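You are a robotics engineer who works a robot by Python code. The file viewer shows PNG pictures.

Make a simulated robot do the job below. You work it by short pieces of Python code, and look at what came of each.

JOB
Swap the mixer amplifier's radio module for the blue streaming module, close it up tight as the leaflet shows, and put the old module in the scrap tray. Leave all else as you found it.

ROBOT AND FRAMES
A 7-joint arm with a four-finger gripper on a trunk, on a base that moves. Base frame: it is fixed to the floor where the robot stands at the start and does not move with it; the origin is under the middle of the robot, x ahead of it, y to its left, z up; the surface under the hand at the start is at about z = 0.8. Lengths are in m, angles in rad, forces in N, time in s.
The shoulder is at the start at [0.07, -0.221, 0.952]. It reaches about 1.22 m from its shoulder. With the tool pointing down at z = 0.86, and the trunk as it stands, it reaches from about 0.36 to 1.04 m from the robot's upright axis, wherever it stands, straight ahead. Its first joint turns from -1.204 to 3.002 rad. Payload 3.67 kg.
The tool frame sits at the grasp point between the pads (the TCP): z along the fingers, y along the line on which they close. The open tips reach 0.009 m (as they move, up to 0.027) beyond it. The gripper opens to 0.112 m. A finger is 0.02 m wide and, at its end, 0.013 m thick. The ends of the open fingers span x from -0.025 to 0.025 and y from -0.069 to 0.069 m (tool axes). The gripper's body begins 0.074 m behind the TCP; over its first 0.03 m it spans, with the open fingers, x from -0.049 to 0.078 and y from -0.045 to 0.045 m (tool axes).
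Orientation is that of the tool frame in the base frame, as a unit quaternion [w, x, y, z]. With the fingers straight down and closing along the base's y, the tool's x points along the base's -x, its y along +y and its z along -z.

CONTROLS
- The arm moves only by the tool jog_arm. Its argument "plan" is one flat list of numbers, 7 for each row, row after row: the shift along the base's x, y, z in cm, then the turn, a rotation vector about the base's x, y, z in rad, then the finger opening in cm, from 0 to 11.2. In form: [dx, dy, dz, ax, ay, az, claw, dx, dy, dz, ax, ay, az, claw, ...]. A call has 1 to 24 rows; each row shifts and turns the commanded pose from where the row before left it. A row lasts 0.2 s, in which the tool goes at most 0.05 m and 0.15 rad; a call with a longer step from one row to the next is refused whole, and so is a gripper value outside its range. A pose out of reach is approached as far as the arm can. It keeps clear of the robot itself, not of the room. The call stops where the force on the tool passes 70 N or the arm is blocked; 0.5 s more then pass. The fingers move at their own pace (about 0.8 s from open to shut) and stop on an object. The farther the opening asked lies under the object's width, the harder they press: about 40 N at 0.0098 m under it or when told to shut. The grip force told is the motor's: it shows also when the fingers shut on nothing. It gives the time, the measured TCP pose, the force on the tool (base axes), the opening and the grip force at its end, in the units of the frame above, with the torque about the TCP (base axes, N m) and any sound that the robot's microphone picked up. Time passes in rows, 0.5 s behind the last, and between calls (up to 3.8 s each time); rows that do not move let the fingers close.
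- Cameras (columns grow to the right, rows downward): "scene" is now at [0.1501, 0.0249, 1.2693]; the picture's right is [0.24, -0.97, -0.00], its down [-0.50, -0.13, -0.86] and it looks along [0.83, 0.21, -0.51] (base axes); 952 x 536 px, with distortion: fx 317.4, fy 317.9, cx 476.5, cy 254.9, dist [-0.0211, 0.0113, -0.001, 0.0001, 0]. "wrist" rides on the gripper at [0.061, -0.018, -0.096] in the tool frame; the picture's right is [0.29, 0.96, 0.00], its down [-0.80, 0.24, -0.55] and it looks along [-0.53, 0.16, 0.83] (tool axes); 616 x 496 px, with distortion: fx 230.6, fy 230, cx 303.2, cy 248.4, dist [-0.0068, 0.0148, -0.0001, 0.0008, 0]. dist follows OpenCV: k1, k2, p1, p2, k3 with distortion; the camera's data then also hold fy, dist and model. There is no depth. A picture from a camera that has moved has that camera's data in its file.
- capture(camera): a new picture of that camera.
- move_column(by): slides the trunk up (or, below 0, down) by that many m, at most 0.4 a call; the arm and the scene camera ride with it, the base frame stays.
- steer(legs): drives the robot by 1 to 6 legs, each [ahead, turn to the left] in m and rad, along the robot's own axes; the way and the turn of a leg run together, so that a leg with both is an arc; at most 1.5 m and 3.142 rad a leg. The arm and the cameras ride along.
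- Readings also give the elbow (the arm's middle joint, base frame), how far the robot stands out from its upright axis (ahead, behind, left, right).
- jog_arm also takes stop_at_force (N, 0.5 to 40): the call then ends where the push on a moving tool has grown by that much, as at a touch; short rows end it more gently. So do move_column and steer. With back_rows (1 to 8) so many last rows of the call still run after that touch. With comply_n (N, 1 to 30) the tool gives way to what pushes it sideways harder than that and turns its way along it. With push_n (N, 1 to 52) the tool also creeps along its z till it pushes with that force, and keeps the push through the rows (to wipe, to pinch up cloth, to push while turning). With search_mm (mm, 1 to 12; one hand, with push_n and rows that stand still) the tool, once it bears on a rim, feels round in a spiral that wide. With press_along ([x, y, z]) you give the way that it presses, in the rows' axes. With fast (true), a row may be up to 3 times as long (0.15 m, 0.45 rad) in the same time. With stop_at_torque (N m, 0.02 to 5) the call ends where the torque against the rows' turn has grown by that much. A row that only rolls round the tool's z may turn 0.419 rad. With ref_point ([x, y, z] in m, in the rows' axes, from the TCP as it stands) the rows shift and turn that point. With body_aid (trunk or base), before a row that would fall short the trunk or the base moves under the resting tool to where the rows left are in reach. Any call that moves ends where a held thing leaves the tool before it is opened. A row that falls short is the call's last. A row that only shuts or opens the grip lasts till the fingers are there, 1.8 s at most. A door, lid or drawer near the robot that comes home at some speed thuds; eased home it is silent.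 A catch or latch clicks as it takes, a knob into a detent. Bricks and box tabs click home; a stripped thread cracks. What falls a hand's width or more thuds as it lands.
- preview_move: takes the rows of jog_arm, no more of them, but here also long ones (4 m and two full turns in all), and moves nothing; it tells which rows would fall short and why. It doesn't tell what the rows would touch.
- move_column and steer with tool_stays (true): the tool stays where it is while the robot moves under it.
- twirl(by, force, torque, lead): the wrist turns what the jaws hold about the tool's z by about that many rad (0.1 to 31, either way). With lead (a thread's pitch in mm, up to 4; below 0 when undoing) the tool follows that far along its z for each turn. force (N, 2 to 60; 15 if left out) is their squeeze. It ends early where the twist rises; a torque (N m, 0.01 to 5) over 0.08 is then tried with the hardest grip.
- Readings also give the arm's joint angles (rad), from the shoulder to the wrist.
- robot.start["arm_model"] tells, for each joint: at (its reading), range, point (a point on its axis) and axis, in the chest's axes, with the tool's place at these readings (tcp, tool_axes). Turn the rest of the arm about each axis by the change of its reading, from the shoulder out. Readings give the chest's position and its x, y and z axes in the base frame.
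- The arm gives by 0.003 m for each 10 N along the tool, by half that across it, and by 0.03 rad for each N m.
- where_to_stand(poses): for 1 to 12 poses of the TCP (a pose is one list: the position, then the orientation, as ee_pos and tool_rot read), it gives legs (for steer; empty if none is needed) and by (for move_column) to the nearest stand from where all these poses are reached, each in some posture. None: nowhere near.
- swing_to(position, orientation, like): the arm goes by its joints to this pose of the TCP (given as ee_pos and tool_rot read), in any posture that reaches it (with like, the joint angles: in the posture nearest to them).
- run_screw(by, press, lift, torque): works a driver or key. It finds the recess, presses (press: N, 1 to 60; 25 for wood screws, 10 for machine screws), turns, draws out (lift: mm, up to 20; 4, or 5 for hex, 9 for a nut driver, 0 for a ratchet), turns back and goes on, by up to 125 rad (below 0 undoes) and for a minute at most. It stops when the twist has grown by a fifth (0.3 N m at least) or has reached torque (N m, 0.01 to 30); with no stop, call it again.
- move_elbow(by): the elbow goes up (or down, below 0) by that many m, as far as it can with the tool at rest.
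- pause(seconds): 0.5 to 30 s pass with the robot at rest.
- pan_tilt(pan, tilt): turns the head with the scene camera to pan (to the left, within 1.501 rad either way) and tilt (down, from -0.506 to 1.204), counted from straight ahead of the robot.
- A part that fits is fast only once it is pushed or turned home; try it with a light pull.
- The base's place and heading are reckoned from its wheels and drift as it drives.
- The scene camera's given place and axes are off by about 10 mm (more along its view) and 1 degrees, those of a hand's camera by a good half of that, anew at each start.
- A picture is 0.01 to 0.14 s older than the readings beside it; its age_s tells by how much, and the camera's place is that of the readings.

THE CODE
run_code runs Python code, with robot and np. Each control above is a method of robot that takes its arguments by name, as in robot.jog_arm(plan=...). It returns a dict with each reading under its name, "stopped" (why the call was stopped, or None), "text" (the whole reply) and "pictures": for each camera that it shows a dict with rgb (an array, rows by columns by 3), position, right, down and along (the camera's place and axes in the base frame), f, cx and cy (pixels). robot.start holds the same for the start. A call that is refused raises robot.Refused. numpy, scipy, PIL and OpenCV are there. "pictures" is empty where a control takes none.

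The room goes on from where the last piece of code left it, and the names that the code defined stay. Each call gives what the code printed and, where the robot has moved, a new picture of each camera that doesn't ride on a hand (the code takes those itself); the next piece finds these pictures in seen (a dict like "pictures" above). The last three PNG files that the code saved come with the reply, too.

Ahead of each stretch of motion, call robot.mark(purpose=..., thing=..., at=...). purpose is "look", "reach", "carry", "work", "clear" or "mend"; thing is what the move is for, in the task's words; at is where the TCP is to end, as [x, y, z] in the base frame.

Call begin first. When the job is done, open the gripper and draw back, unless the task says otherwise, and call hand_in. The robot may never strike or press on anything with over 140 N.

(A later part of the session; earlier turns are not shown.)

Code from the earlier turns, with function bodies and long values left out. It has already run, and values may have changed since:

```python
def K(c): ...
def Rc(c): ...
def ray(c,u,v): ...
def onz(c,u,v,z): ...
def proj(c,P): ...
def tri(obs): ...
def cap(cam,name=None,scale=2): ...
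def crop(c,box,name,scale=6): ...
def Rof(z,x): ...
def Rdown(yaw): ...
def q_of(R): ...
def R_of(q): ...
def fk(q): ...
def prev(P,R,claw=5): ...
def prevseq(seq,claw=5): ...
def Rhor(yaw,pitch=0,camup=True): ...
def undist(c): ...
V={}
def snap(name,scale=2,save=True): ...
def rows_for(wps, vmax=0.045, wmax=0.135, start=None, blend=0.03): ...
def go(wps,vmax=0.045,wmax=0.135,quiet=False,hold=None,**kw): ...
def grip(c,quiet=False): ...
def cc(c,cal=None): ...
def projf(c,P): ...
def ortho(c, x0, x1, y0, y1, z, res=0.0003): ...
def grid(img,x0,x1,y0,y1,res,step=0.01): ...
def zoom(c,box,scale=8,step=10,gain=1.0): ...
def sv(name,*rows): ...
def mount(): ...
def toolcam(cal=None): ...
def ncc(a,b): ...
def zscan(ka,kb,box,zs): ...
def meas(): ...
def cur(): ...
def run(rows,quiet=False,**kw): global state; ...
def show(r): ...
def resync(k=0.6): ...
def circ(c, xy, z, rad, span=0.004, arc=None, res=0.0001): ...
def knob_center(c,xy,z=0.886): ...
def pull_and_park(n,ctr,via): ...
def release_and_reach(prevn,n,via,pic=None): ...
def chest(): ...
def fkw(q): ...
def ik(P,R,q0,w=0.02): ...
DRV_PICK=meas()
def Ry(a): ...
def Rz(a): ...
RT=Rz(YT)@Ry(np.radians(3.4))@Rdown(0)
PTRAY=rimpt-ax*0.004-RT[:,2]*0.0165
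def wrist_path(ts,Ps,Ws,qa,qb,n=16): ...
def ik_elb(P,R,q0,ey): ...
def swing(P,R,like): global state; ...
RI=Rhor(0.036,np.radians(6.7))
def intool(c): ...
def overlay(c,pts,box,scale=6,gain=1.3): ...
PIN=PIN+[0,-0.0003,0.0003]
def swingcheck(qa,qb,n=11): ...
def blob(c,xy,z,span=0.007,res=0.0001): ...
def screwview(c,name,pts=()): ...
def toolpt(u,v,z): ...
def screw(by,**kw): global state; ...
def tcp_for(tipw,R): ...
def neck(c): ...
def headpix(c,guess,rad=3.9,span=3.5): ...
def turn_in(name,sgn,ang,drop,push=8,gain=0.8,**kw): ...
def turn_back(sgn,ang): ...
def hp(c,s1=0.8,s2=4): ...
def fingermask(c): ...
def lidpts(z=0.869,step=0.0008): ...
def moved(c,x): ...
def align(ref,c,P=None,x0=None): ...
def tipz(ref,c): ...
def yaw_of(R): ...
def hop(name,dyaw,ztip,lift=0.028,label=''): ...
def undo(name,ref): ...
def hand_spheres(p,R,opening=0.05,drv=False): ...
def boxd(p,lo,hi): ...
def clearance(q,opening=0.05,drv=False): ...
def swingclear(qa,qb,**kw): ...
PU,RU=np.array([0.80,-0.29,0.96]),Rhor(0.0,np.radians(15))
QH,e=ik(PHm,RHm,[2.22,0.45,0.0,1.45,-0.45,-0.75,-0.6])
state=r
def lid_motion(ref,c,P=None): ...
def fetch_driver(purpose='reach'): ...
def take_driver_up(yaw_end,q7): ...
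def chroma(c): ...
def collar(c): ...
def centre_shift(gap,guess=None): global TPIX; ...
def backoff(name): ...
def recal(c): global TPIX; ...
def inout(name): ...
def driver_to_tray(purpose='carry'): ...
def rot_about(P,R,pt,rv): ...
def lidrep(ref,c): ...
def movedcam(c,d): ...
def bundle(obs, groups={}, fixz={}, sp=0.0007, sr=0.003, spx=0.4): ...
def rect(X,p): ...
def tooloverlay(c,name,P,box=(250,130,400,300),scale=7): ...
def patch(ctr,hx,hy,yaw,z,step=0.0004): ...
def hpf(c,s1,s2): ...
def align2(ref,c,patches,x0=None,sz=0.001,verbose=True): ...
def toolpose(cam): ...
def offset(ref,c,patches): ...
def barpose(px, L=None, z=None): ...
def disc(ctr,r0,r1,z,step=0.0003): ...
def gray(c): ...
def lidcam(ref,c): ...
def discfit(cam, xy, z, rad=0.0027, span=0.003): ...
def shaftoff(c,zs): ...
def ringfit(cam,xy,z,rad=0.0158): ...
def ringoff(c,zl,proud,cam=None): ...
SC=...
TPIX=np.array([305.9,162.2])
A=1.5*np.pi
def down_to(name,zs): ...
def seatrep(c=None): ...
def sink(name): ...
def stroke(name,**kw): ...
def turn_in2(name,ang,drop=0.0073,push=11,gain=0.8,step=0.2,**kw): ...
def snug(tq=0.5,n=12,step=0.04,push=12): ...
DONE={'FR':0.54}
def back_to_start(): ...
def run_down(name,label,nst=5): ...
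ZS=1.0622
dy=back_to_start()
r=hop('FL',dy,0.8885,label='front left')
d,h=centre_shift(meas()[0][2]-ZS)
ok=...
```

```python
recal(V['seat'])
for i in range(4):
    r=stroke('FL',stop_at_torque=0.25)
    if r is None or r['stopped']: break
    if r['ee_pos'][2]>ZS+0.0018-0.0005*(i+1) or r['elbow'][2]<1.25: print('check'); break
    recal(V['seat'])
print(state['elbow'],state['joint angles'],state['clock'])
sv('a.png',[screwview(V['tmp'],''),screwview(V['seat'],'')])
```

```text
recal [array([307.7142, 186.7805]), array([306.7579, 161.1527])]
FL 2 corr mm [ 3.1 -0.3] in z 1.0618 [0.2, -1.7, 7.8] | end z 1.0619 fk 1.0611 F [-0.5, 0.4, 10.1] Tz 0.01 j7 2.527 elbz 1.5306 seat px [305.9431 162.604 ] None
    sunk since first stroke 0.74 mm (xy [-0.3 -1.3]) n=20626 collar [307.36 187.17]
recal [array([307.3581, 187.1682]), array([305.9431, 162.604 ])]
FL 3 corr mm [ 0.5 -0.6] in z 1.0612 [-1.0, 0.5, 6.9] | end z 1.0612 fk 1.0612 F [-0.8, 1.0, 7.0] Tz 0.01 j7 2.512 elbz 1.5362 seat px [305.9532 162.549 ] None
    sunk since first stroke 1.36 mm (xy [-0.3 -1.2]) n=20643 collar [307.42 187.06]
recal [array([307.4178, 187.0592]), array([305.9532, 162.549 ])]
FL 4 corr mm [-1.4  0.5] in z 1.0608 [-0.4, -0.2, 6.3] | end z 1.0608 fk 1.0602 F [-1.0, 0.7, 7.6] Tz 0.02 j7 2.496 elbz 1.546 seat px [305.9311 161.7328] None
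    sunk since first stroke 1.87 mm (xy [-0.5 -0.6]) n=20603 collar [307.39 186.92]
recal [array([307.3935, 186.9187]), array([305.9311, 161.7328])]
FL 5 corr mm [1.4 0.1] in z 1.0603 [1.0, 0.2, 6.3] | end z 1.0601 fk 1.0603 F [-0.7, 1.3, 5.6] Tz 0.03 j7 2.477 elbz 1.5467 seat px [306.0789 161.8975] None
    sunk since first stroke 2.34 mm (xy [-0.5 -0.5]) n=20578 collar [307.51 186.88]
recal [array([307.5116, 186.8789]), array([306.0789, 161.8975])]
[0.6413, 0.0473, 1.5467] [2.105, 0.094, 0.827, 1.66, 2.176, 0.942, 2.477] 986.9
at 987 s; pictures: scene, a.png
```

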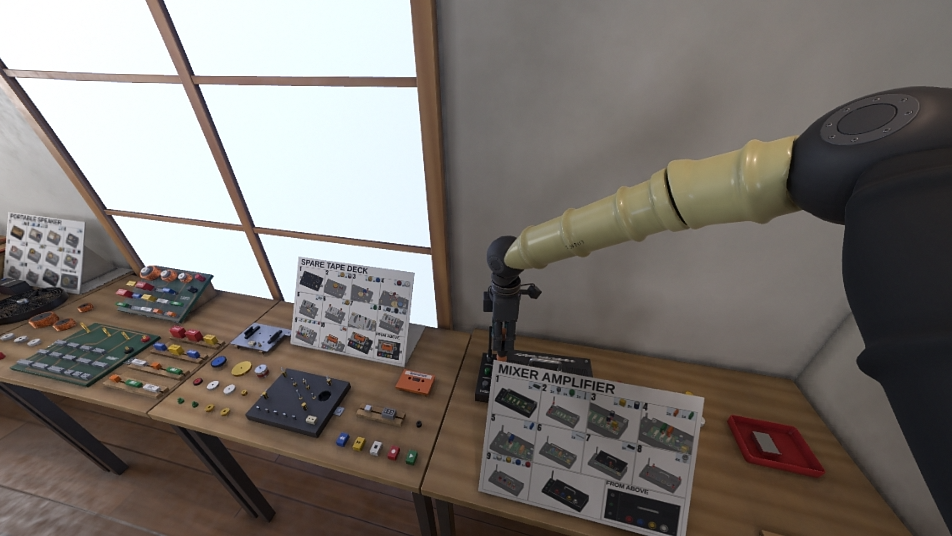

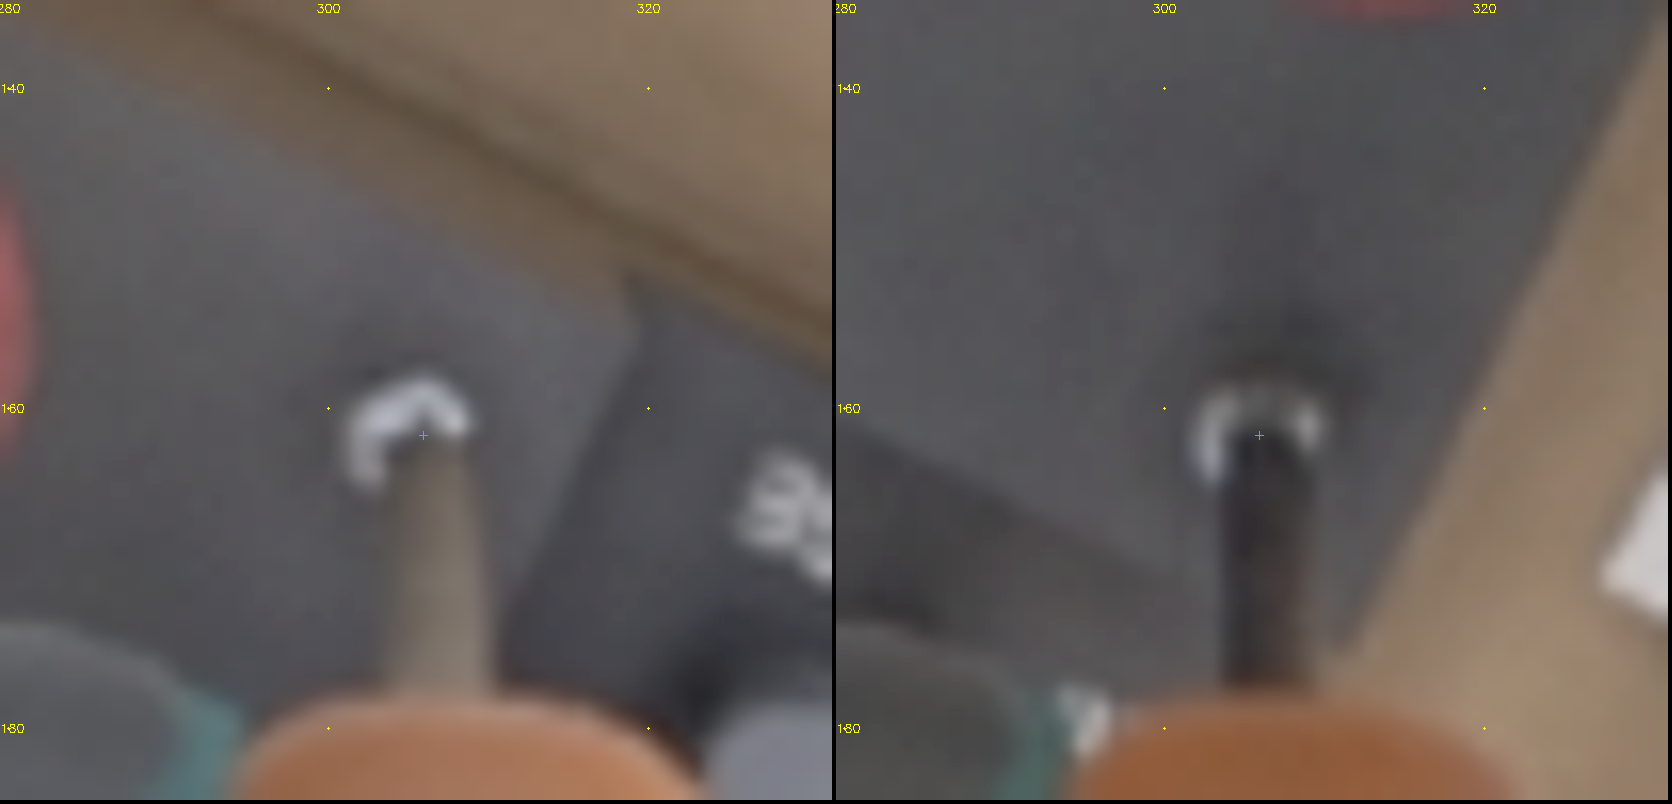

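```python
turn_back(-1,A)
r=turn_in2('FL',4.8,push=12,stop_at_torque=0.55)
print([l for l in r['text'].split('\n') if 'heard' in l])
sv('a.png',[zoom(V[k],(270,145,360,300),scale=6,step=10,gain=1.3) for k in ('tmp','seat')])
```

```text
!! stopped in row 21: the torque grew by the amount asked; the commanded pose is now the measured one []
FL 6 corr mm [-0.3 -0.8] in z 1.0600 [-0.4, 0.4, 5.4] | end z 1.0597 turned 3.95 F [-0.4, 0.0, -0.9] T [0.07, 0.01, 0.02] j7 1.778 elb [0.653, 0.0194, 1.5153] seat px [305.2 162.5] [307.4 187.3] stopped in row 21: the torque grew by the amount asked; the commanded pose is now the measured one
[]
at 997 s; pictures: scene, a.png
```

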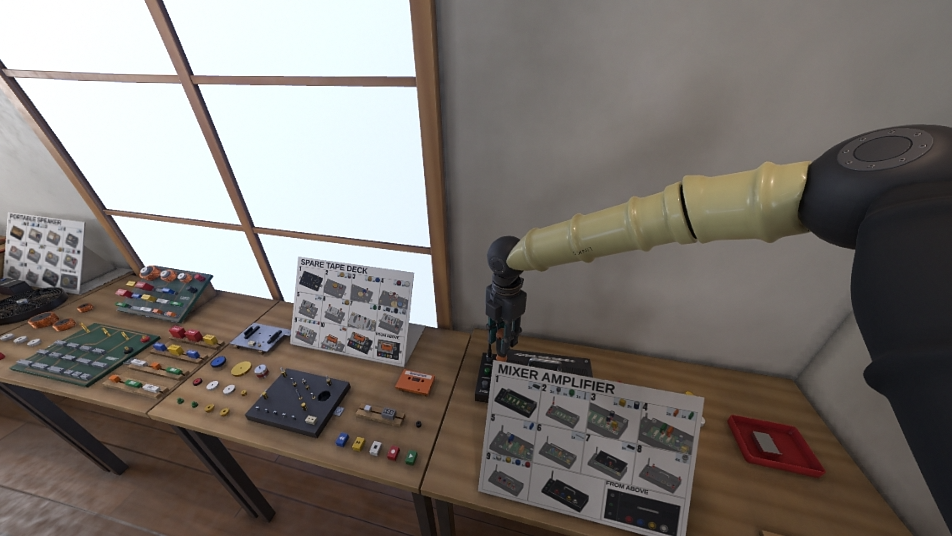

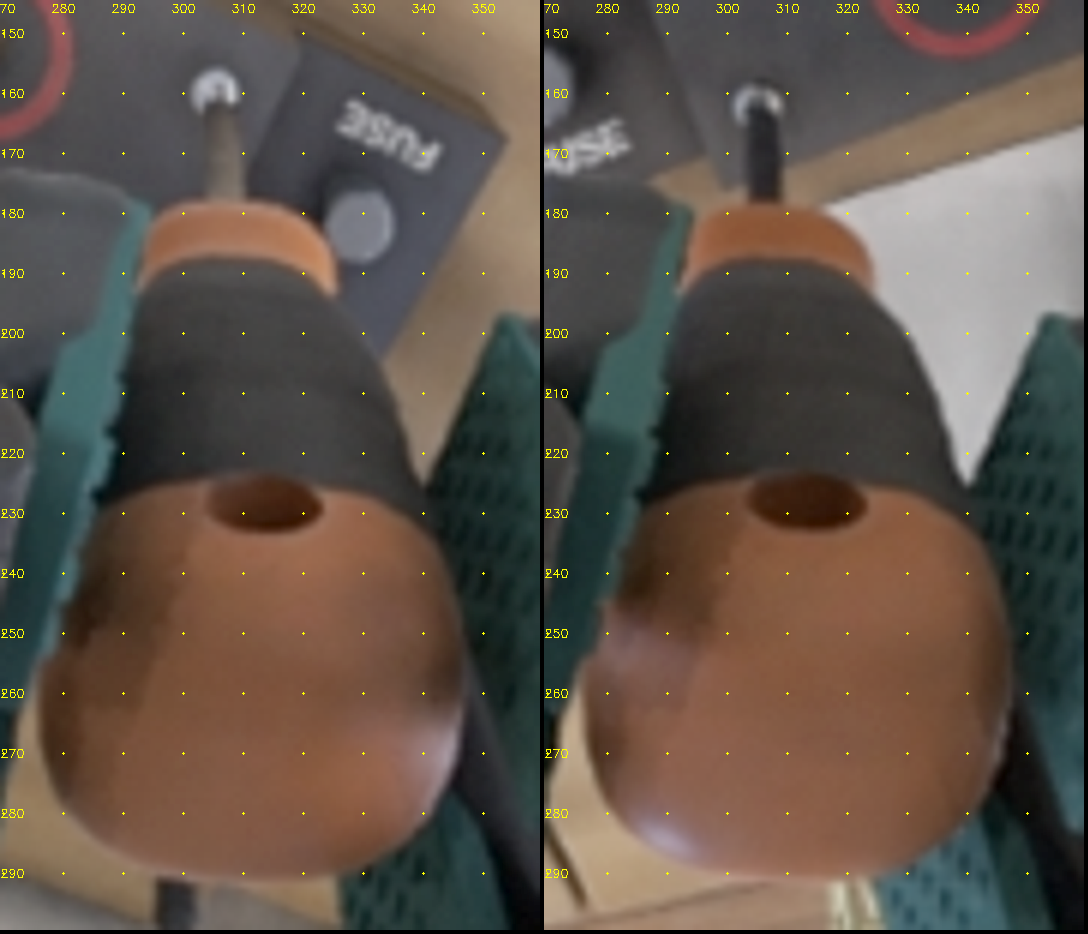

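```python
DONE['FL']=0.55
V['f4_old']=V['f4']
driver_to_tray()
box=(0.80,1.0,0.13,0.47)
sv('o.png',[grid(ortho(cc(V['f4']),*box,0.868,0.0003),*box,0.0003)],[grid(ortho(cc(V['e1']),*box,0.868,0.0003),*box,0.0003)])
c=snap('t1',save=True)
```

```text
{'leaf': np.float64(0.085), 'wall': np.float64(0.129), 'door': np.float64(0.342), 'table': np.float64(0.141), 'amp': np.float64(0.043), 'ant': np.float64(0.099), 'mod': np.float64(0.401), 'tray': np.float64(0.363)}
pos [0.86, 0.1507, 1.1501] q [0.001, 1.0, 0.001, -0.001] F [1.0, 0.4, -1.1] T [0.0, -0.01, 0.0] open 0.0316 grip 40.3 J [2.428, 0.278, 0.421, 1.782, 2.496, 0.86, 0.632] elb [0.5364, -0.0584, 1.6655] t 1000.1
  > stops so far: 1
pos [0.7644, -0.2205, 1.0502] q [-0.027, 0.828, 0.04, 0.558] F [-0.2, -0.1, -1.9] T [0.02, 0.08, 0.0] open 0.0316 grip 39.8 J [2.313, 0.372, -0.545, 2.211, 2.37, -1.265, 0.173] elb [0.5562, -0.1363, 1.6032] t 1004.4
  > stops so far: 1
pos [0.7959, -0.3179, 0.8582] q [-0.013, 0.748, 0.013, 0.664] F [0.0, -0.7, -1.3] T [-0.01, 0.04, -0.01] open 0.0316 grip 40.4 J [1.801, 0.658, -0.274, 1.759, 2.414, -1.541, 0.094] elb [0.5877, -0.2563, 1.3596] t 1006.7
  > stops so far: 1
at 1007 s; pictures: scene, o.png, t1.png
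```

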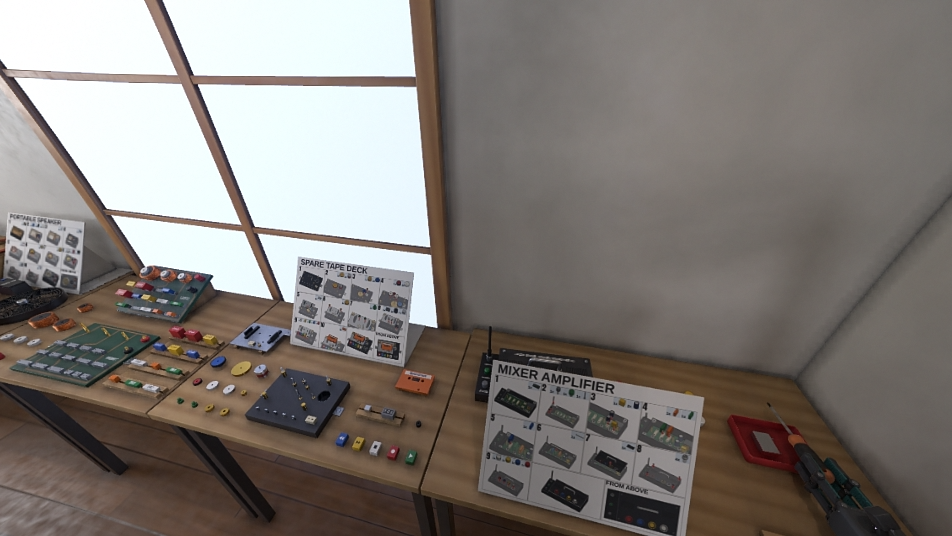

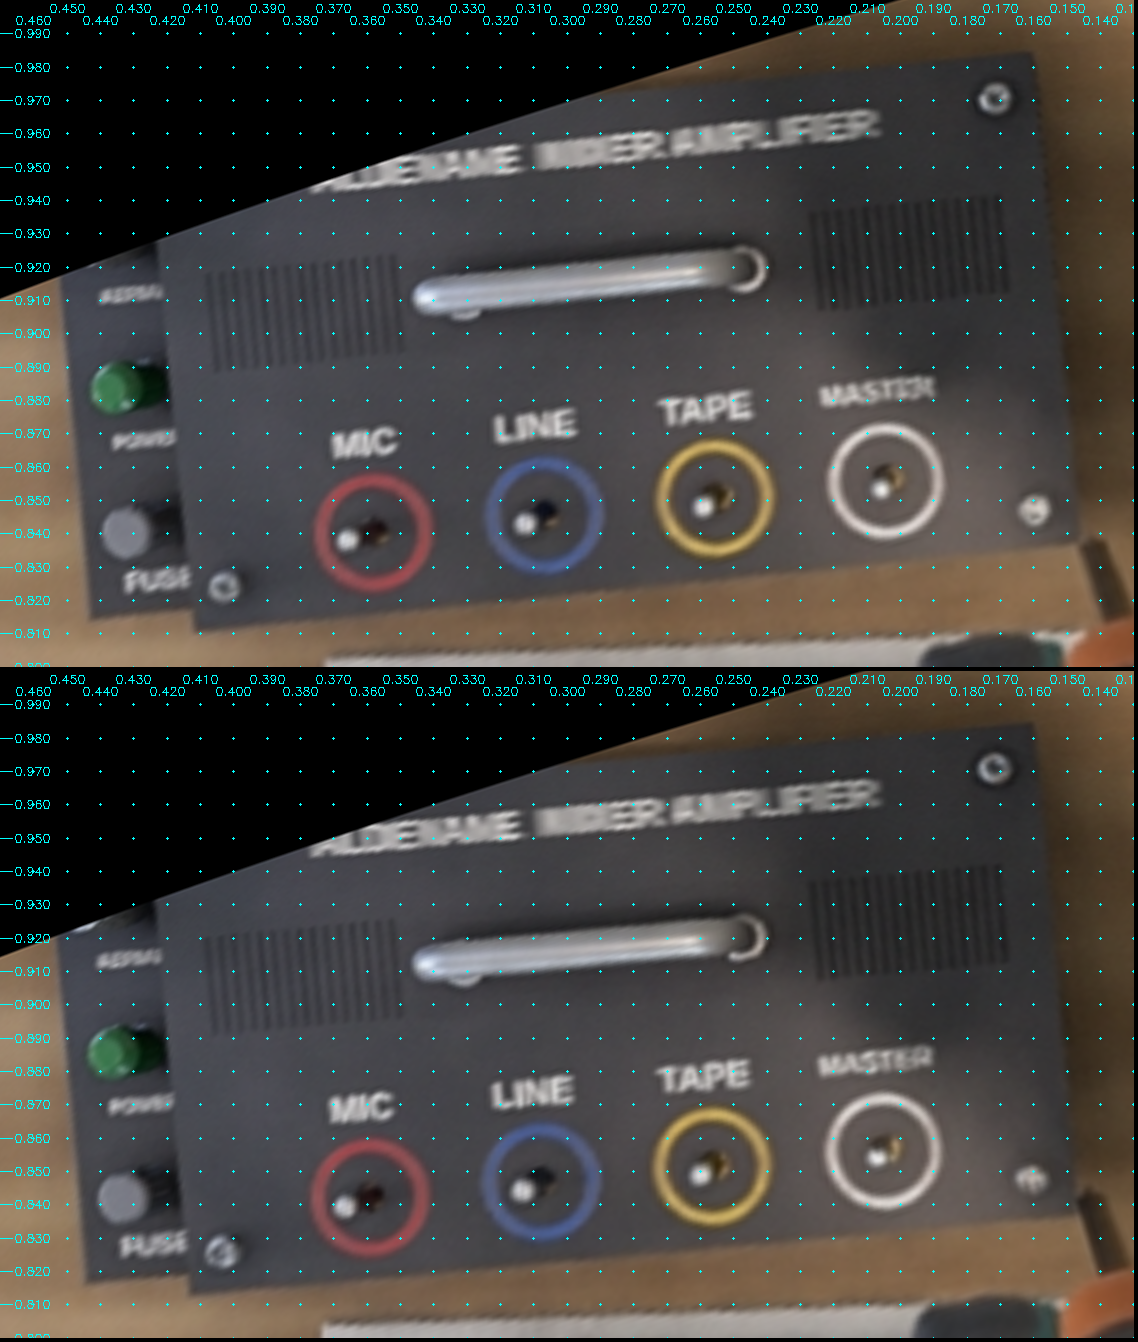

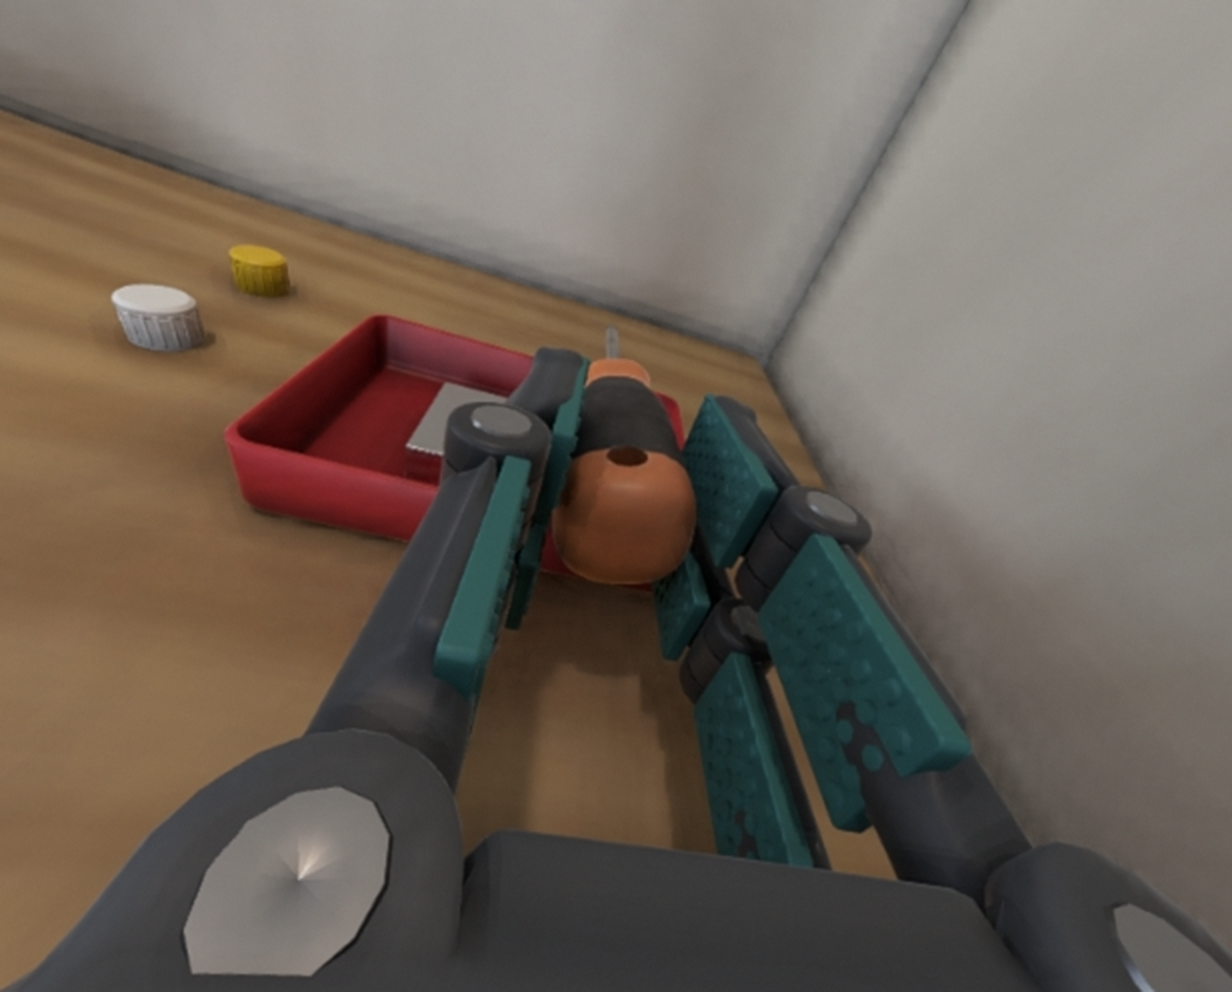

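```python
r=go([(PIN+np.array([0,0,-0.001]),RI,0)],vmax=0.002,stop_at_force=3)
robot.mark(purpose="clear", thing="screwdriver", at=[float(x) for x in PIN])
r=run([[0]*6+[3.0],[0]*6+[3.6],[0]*6+[4.4]])
c=snap('t2',save=True)
p,_=cur()
robot.mark(purpose="reach", thing="screwdriver, from above", at=[float(x) for x in PTRAY])
r=go([(p+np.array([-0.003,0,0.045]),RI,4.8),(PU,RU,5.2)])
c=snap('t3',save=False)
qn=np.array(state['joint angles'])
for Pz in ([0.83,-0.30,0.97],[0.85,-0.27,0.99],[0.825,-0.315,0.95]):
    qq,e=ik(np.array(Pz),RT,np.array([2.2,0.55,-0.1,1.55,-0.45,-0.6,-0.1])); print(Pz,qq.round(2),round(e,4),fkw(qq)[2][3].round(3),{k:float(v) for k,v in swingclear(qn,qq,opening=0.052,drv=False).items()})
print({k:float(v) for k,v in swingclear(qn,QH,opening=0.052,drv=False).items()})
print(V['d5']['p'],V['d6']['p'],V['d4']['p'],yaw_of(RT),RT)
```

```text
pos [0.7952, -0.3178, 0.8464] q [-0.013, 0.744, 0.014, 0.668] F [0.2, -0.2, -0.4] T [-0.01, 0.0, 0.02] open 0.0316 grip 39.8 J [1.77, 0.667, -0.248, 1.735, 2.412, -1.55, 0.087] elb [0.585, -0.2587, 1.3484] t 1009.0
  > stops so far: 1
  > stopped in row 8: the force on the tool changed by as much as was asked; the commanded pose now lies on the row's line, as far along as the tool got
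pos [0.7949, -0.3171, 0.8465] q [-0.012, 0.747, 0.013, 0.664] F [-0.6, -0.4, -0.5] T [0.0, -0.01, -0.01] open 0.0444 grip 0.0 J [1.773, 0.667, -0.251, 1.738, 2.412, -1.543, 0.089] elb [0.5879, -0.2574, 1.3503] t 1010.2
  > mean force: [0.13, 0.12, -0.03]
  > stops so far: 1
pos [0.7984, -0.2909, 0.9601] q [-0.001, 0.793, 0.004, 0.609] F [0.3, 0.0, 0.1] T [-0.02, -0.01, 0.03] open 0.0515 grip 0.2 J [2.096, 0.548, -0.426, 1.984, 2.452, -1.363, 0.113] elb [0.5785, -0.2126, 1.4941] t 1011.5
  > stops so far: 1
[0.83, -0.3, 0.97] [ 2.28  0.6  -0.13  1.56 -0.48 -0.71 -0.2 ] 0.0 [ 0.532 -0.228  1.552] {'leaf': 0.076, 'wall': 0.2, 'door': 0.084, 'table': 0.092, 'amp': 0.234, 'ant': 0.544, 'mod': 0.071, 'tray': 0.037}
[0.85, -0.27, 0.99] [ 2.28  0.56 -0.1   1.55 -0.46 -0.74 -0.17] 0.0 [ 0.54  -0.208  1.563] {'leaf': 0.068, 'wall': 0.18, 'door': 0.095, 'table': 0.106, 'amp': 0.223, 'ant': 0.527, 'mod': 0.089, 'tray': 0.048}
[0.825, -0.315, 0.95] [ 2.25  0.62 -0.13  1.54 -0.48 -0.7  -0.22] 0.0001 [ 0.534 -0.238  1.537] {'leaf': 0.083, 'wall': 0.205, 'door': 0.069, 'table': 0.078, 'amp': 0.238, 'ant': 0.551, 'mod': 0.056, 'tray': 0.023}
{'leaf': 0.068, 'wall': 0.11, 'door': 0.095, 'table': 0.108, 'amp': 0.187, 'ant': 0.481, 'mod': 0.089, 'tray': 0.065}
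[ 0.8207 -0.3167  0.8614] [ 0.8202 -0.3166  0.8615] [ 0.8206 -0.3188  0.8849] 0.04 [[-0.9974 -0.04   -0.0593]
 [-0.0399  0.9992 -0.0024]
 [ 0.0593  0.     -0.9982]]
at 1011 s; pictures: scene, t2.png
```

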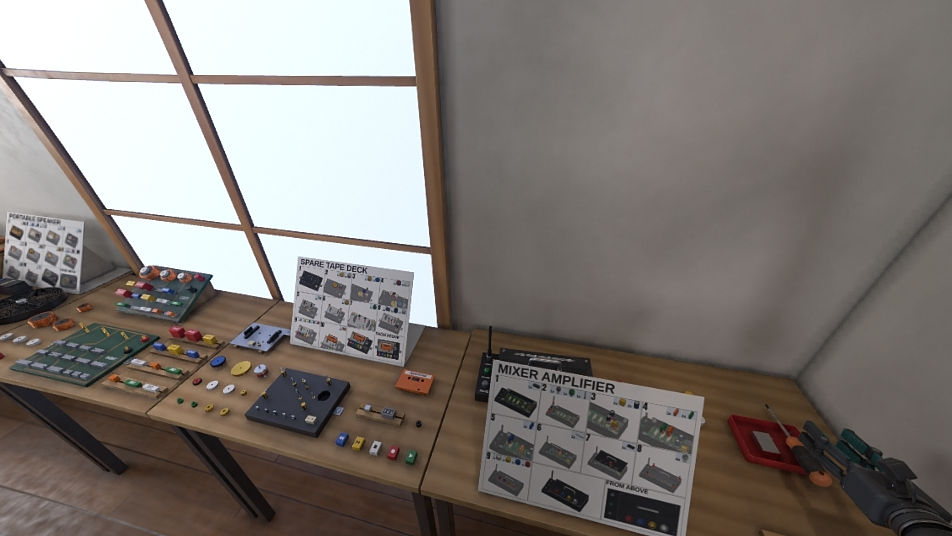

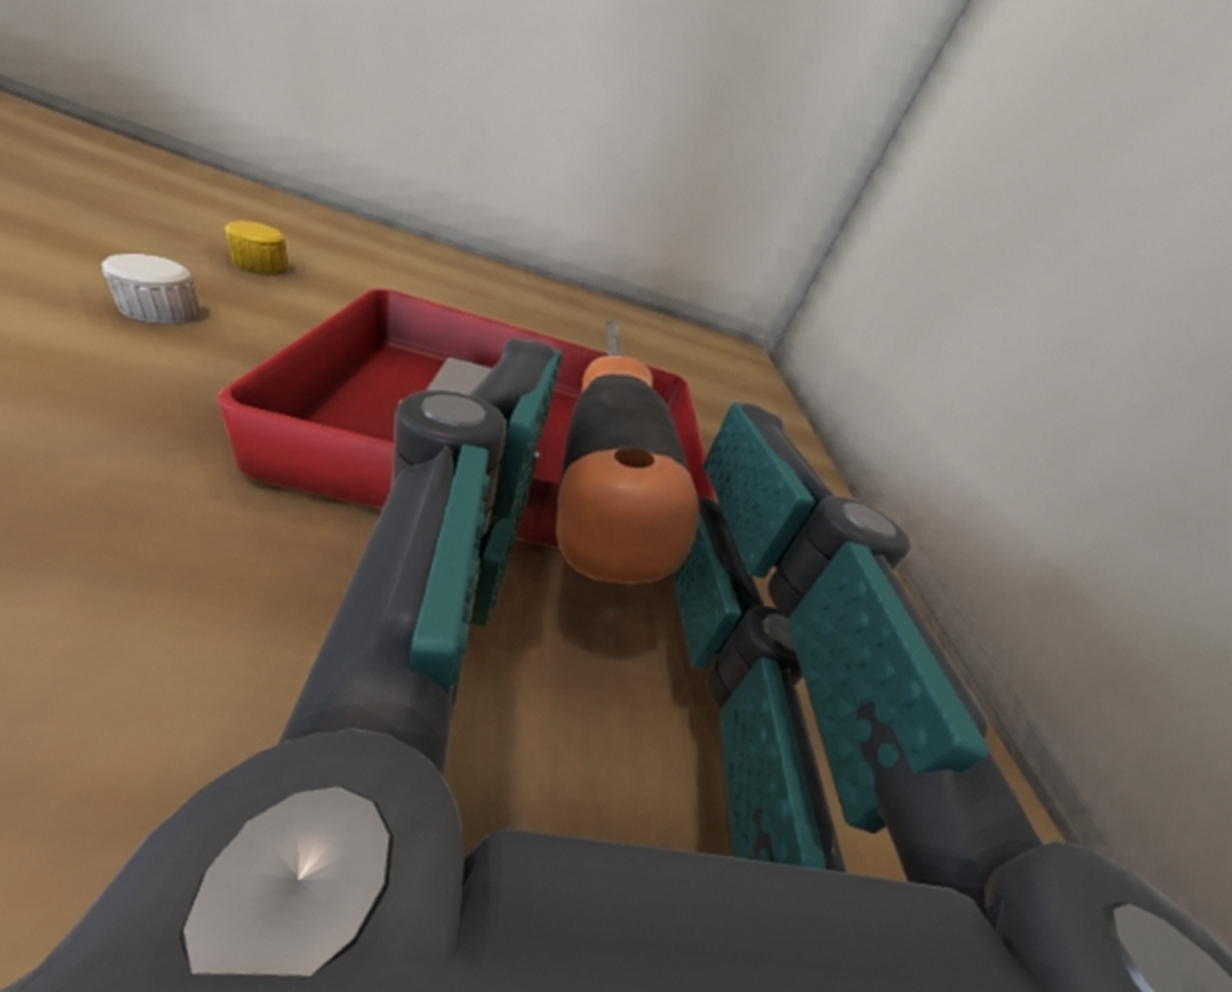

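```python
Pz=np.array([0.84,-0.28,0.98]); qq,e=ik(Pz,RT,np.array([2.2,0.55,-0.1,1.55,-0.45,-0.6,-0.1]))
r=swing(Pz,RT,qq); resync()
c=snap('t4',save=False)
r=go([(np.array([0.823,-0.316,0.92]),RT,5.4),(np.array([0.8207,-0.3185,0.886]),RT,5.4)],vmax=0.03)
c=snap('t5',save=True)
sv('a.png',[zoom(V[k],(230,60,420,330),scale=3,step=20,gain=1.2) for k in ('d6','t5')])
box=(0.76,1.0,-0.36,-0.28)
sv('o.png',[grid(ortho(cc(V[k]),*box,0.843,0.0003),*box,0.0003) for k in ('d6','t4','t5')])
```

```text
pos [0.8396, -0.2796, 0.9797] q [-0.029, -0.02, 0.999, 0.0] F [-0.2, -0.8, -0.3] T [-0.01, 0.02, 0.0] open 0.0515 grip 0.1 J [2.285, 0.569, -0.115, 1.566, -0.461, -0.719, -0.18] elb [0.5373, -0.2132, 1.5562] t 1017.0
  > stops so far: 1
pos [0.821, -0.3178, 0.8858] q [-0.031, -0.02, 0.999, 0.001] F [-0.7, 0.5, -0.2] T [-0.05, -0.03, 0.01] open 0.0535 grip 0.1 J [2.133, 0.642, -0.091, 1.501, -0.482, -0.634, -0.223] elb [0.5537, -0.2427, 1.4923] t 1018.5
  > stops so far: 1
at 1018 s; pictures: scene, t5.png, a.png, o.png
```

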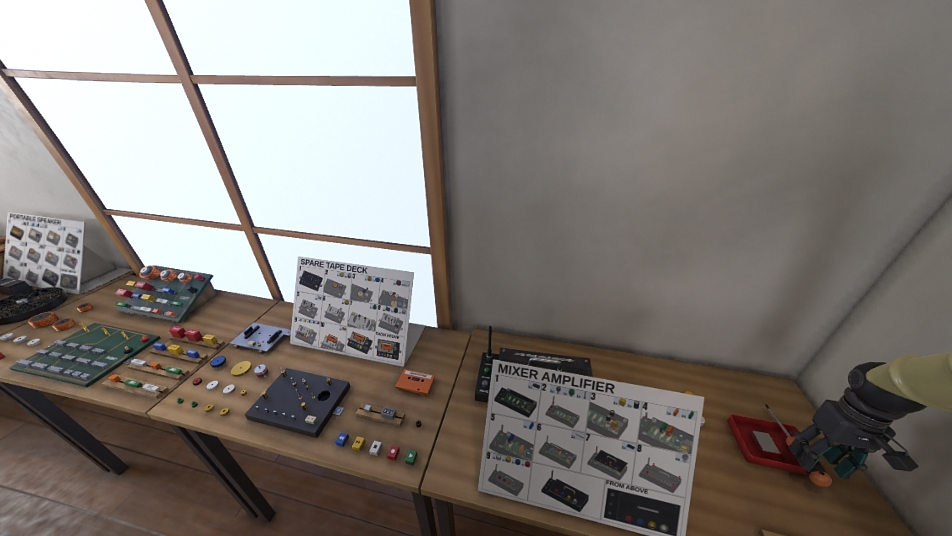

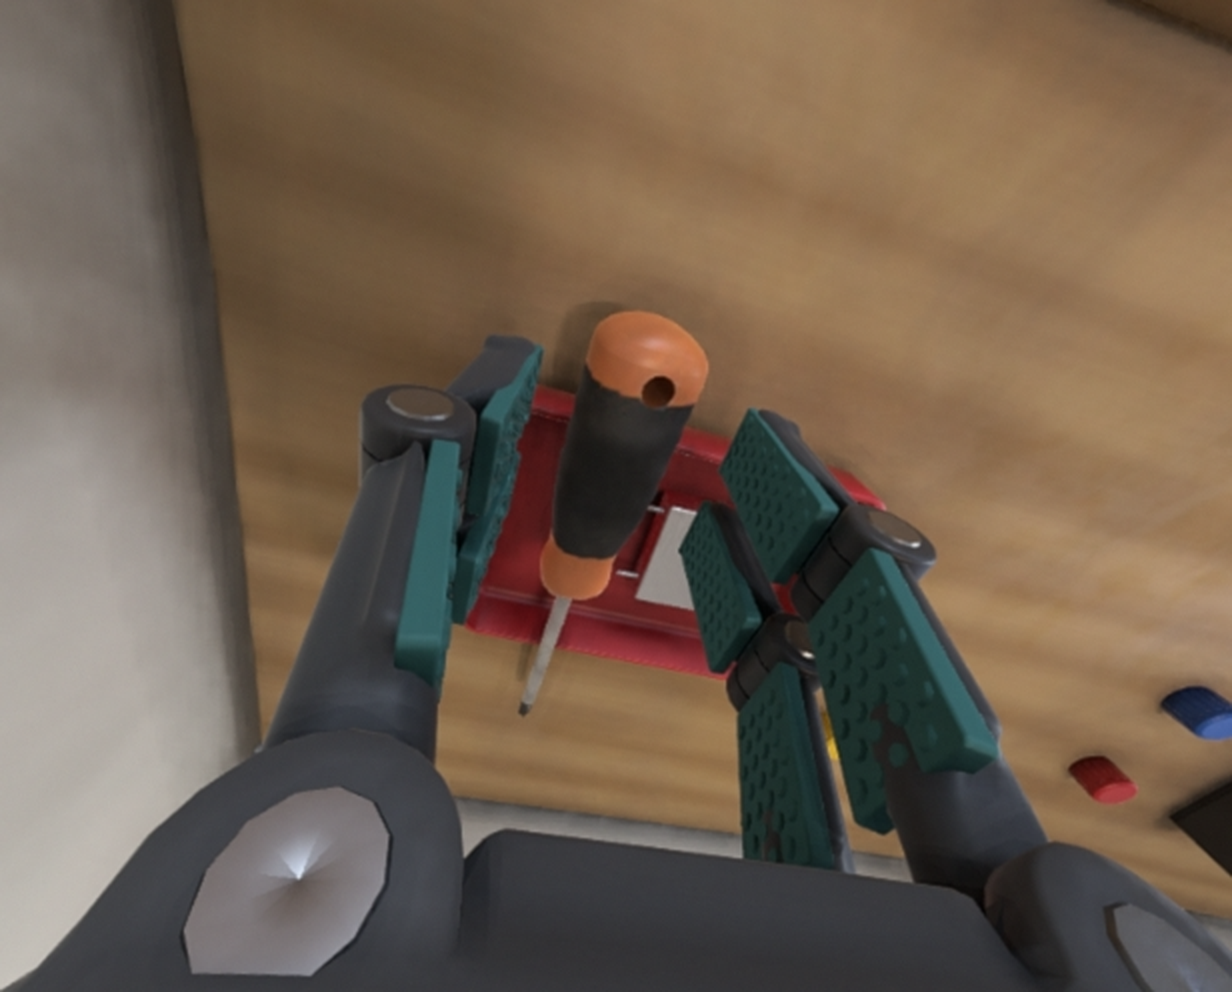

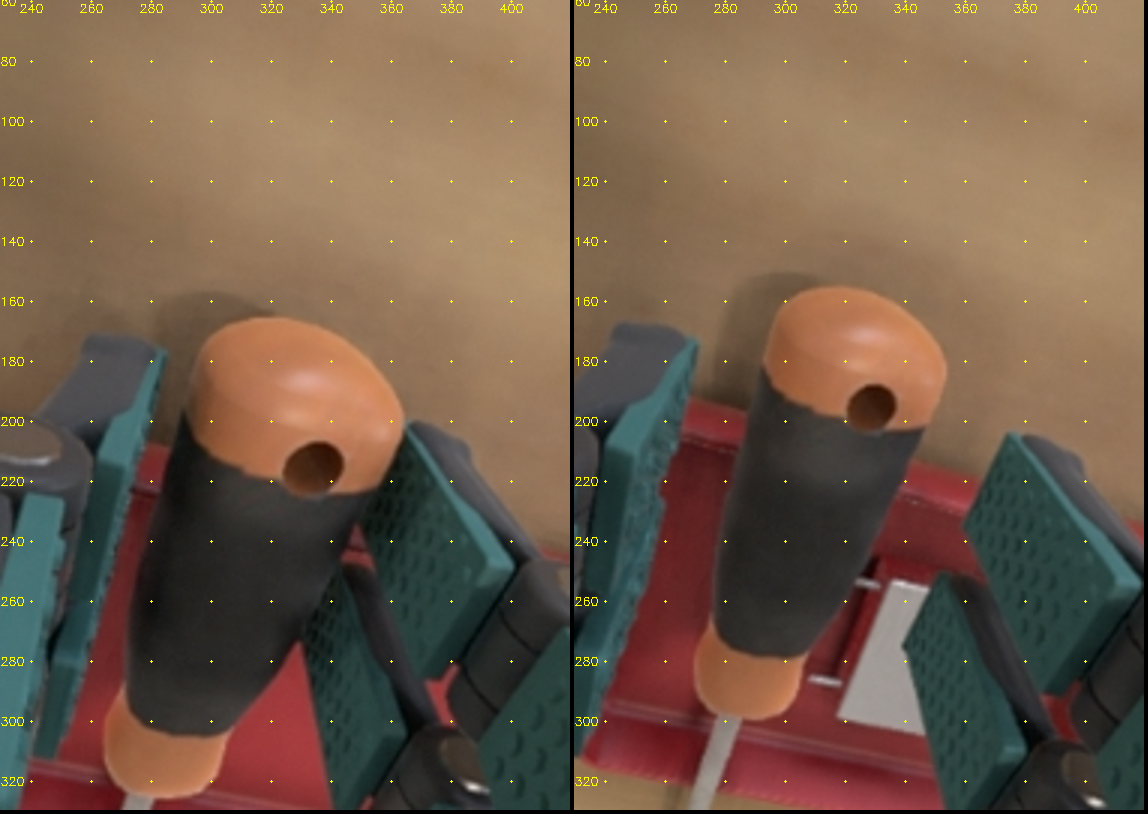

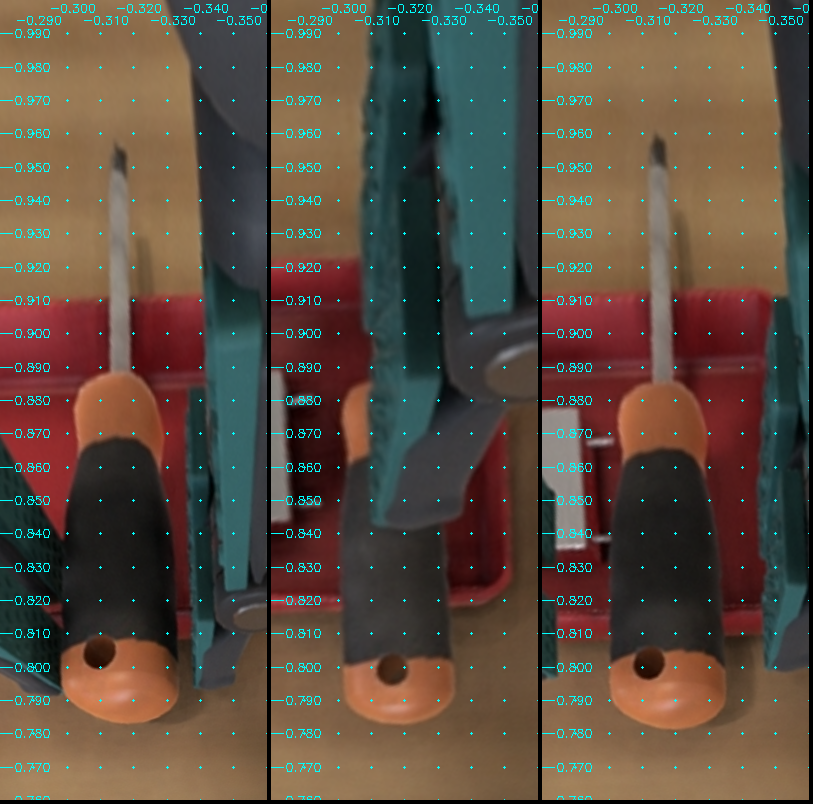

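```python
Pg=np.array([0.819,-0.3183,0.8612])
r=go([(Pg,RT,5.0)],vmax=0.008,stop_at_force=4)
r=run([[0]*6+[3.8],[0]*6+[2.0]])
c=snap('t6',save=False)
PH_,RH_=DRV_PICK; RD=Rdown(-0.122)
robot.mark(purpose='carry',thing='screwdriver, back to its place',at=[float(x) for x in PH_])
P0,R0=cur()
r=go([(P0+np.array([0,0,0.03]),R0,2.0),([0.83,-0.27,0.905],R0,2.0),([0.864,-0.08,0.89],RD,2.0),(PH_+np.array([0,0,0.03]),RD,2.0),(PH_+np.array([0,0,0.012]),RD,2.0)],vmax=0.035)
c=snap('t7',save=True)
sv('a.png',[zoom(V[k],(230,100,420,370),scale=3,step=20,gain=1.2) for k in ('d3','t7')])
```

```text
pos [0.8185, -0.3187, 0.861] q [-0.031, -0.021, 0.999, 0.0] F [-0.3, 0.1, 0.9] T [0.0, 0.0, -0.01] open 0.0501 grip 0.0 J [2.087, 0.644, -0.077, 1.485, -0.478, -0.611, -0.227] elb [0.5644, -0.2448, 1.4734] t 1020.2
  > stops so far: 1
pos [0.8189, -0.319, 0.8606] q [-0.031, -0.02, 0.999, 0.001] F [0.5, 0.3, 0.3] T [-0.03, 0.0, 0.03] open 0.0334 grip 39.5 J [2.087, 0.646, -0.075, 1.484, -0.478, -0.611, -0.229] elb [0.5668, -0.246, 1.4769] t 1021.2
  > mean force: [0.1, 0.04, 0.29]
  > stops so far: 1
pos [0.8699, -0.0459, 0.8416] q [-0.001, 0.061, 0.998, 0.002] F [-0.6, -0.5, -1.0] T [0.02, 0.04, 0.01] open 0.0334 grip 40.3 J [2.03, 0.244, 0.016, 1.639, -0.309, -0.4, 0.208] elb [0.6526, -0.0528, 1.494] t 1023.9
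  > stops so far: 1
at 1024 s; pictures: scene, t7.png, a.png
```

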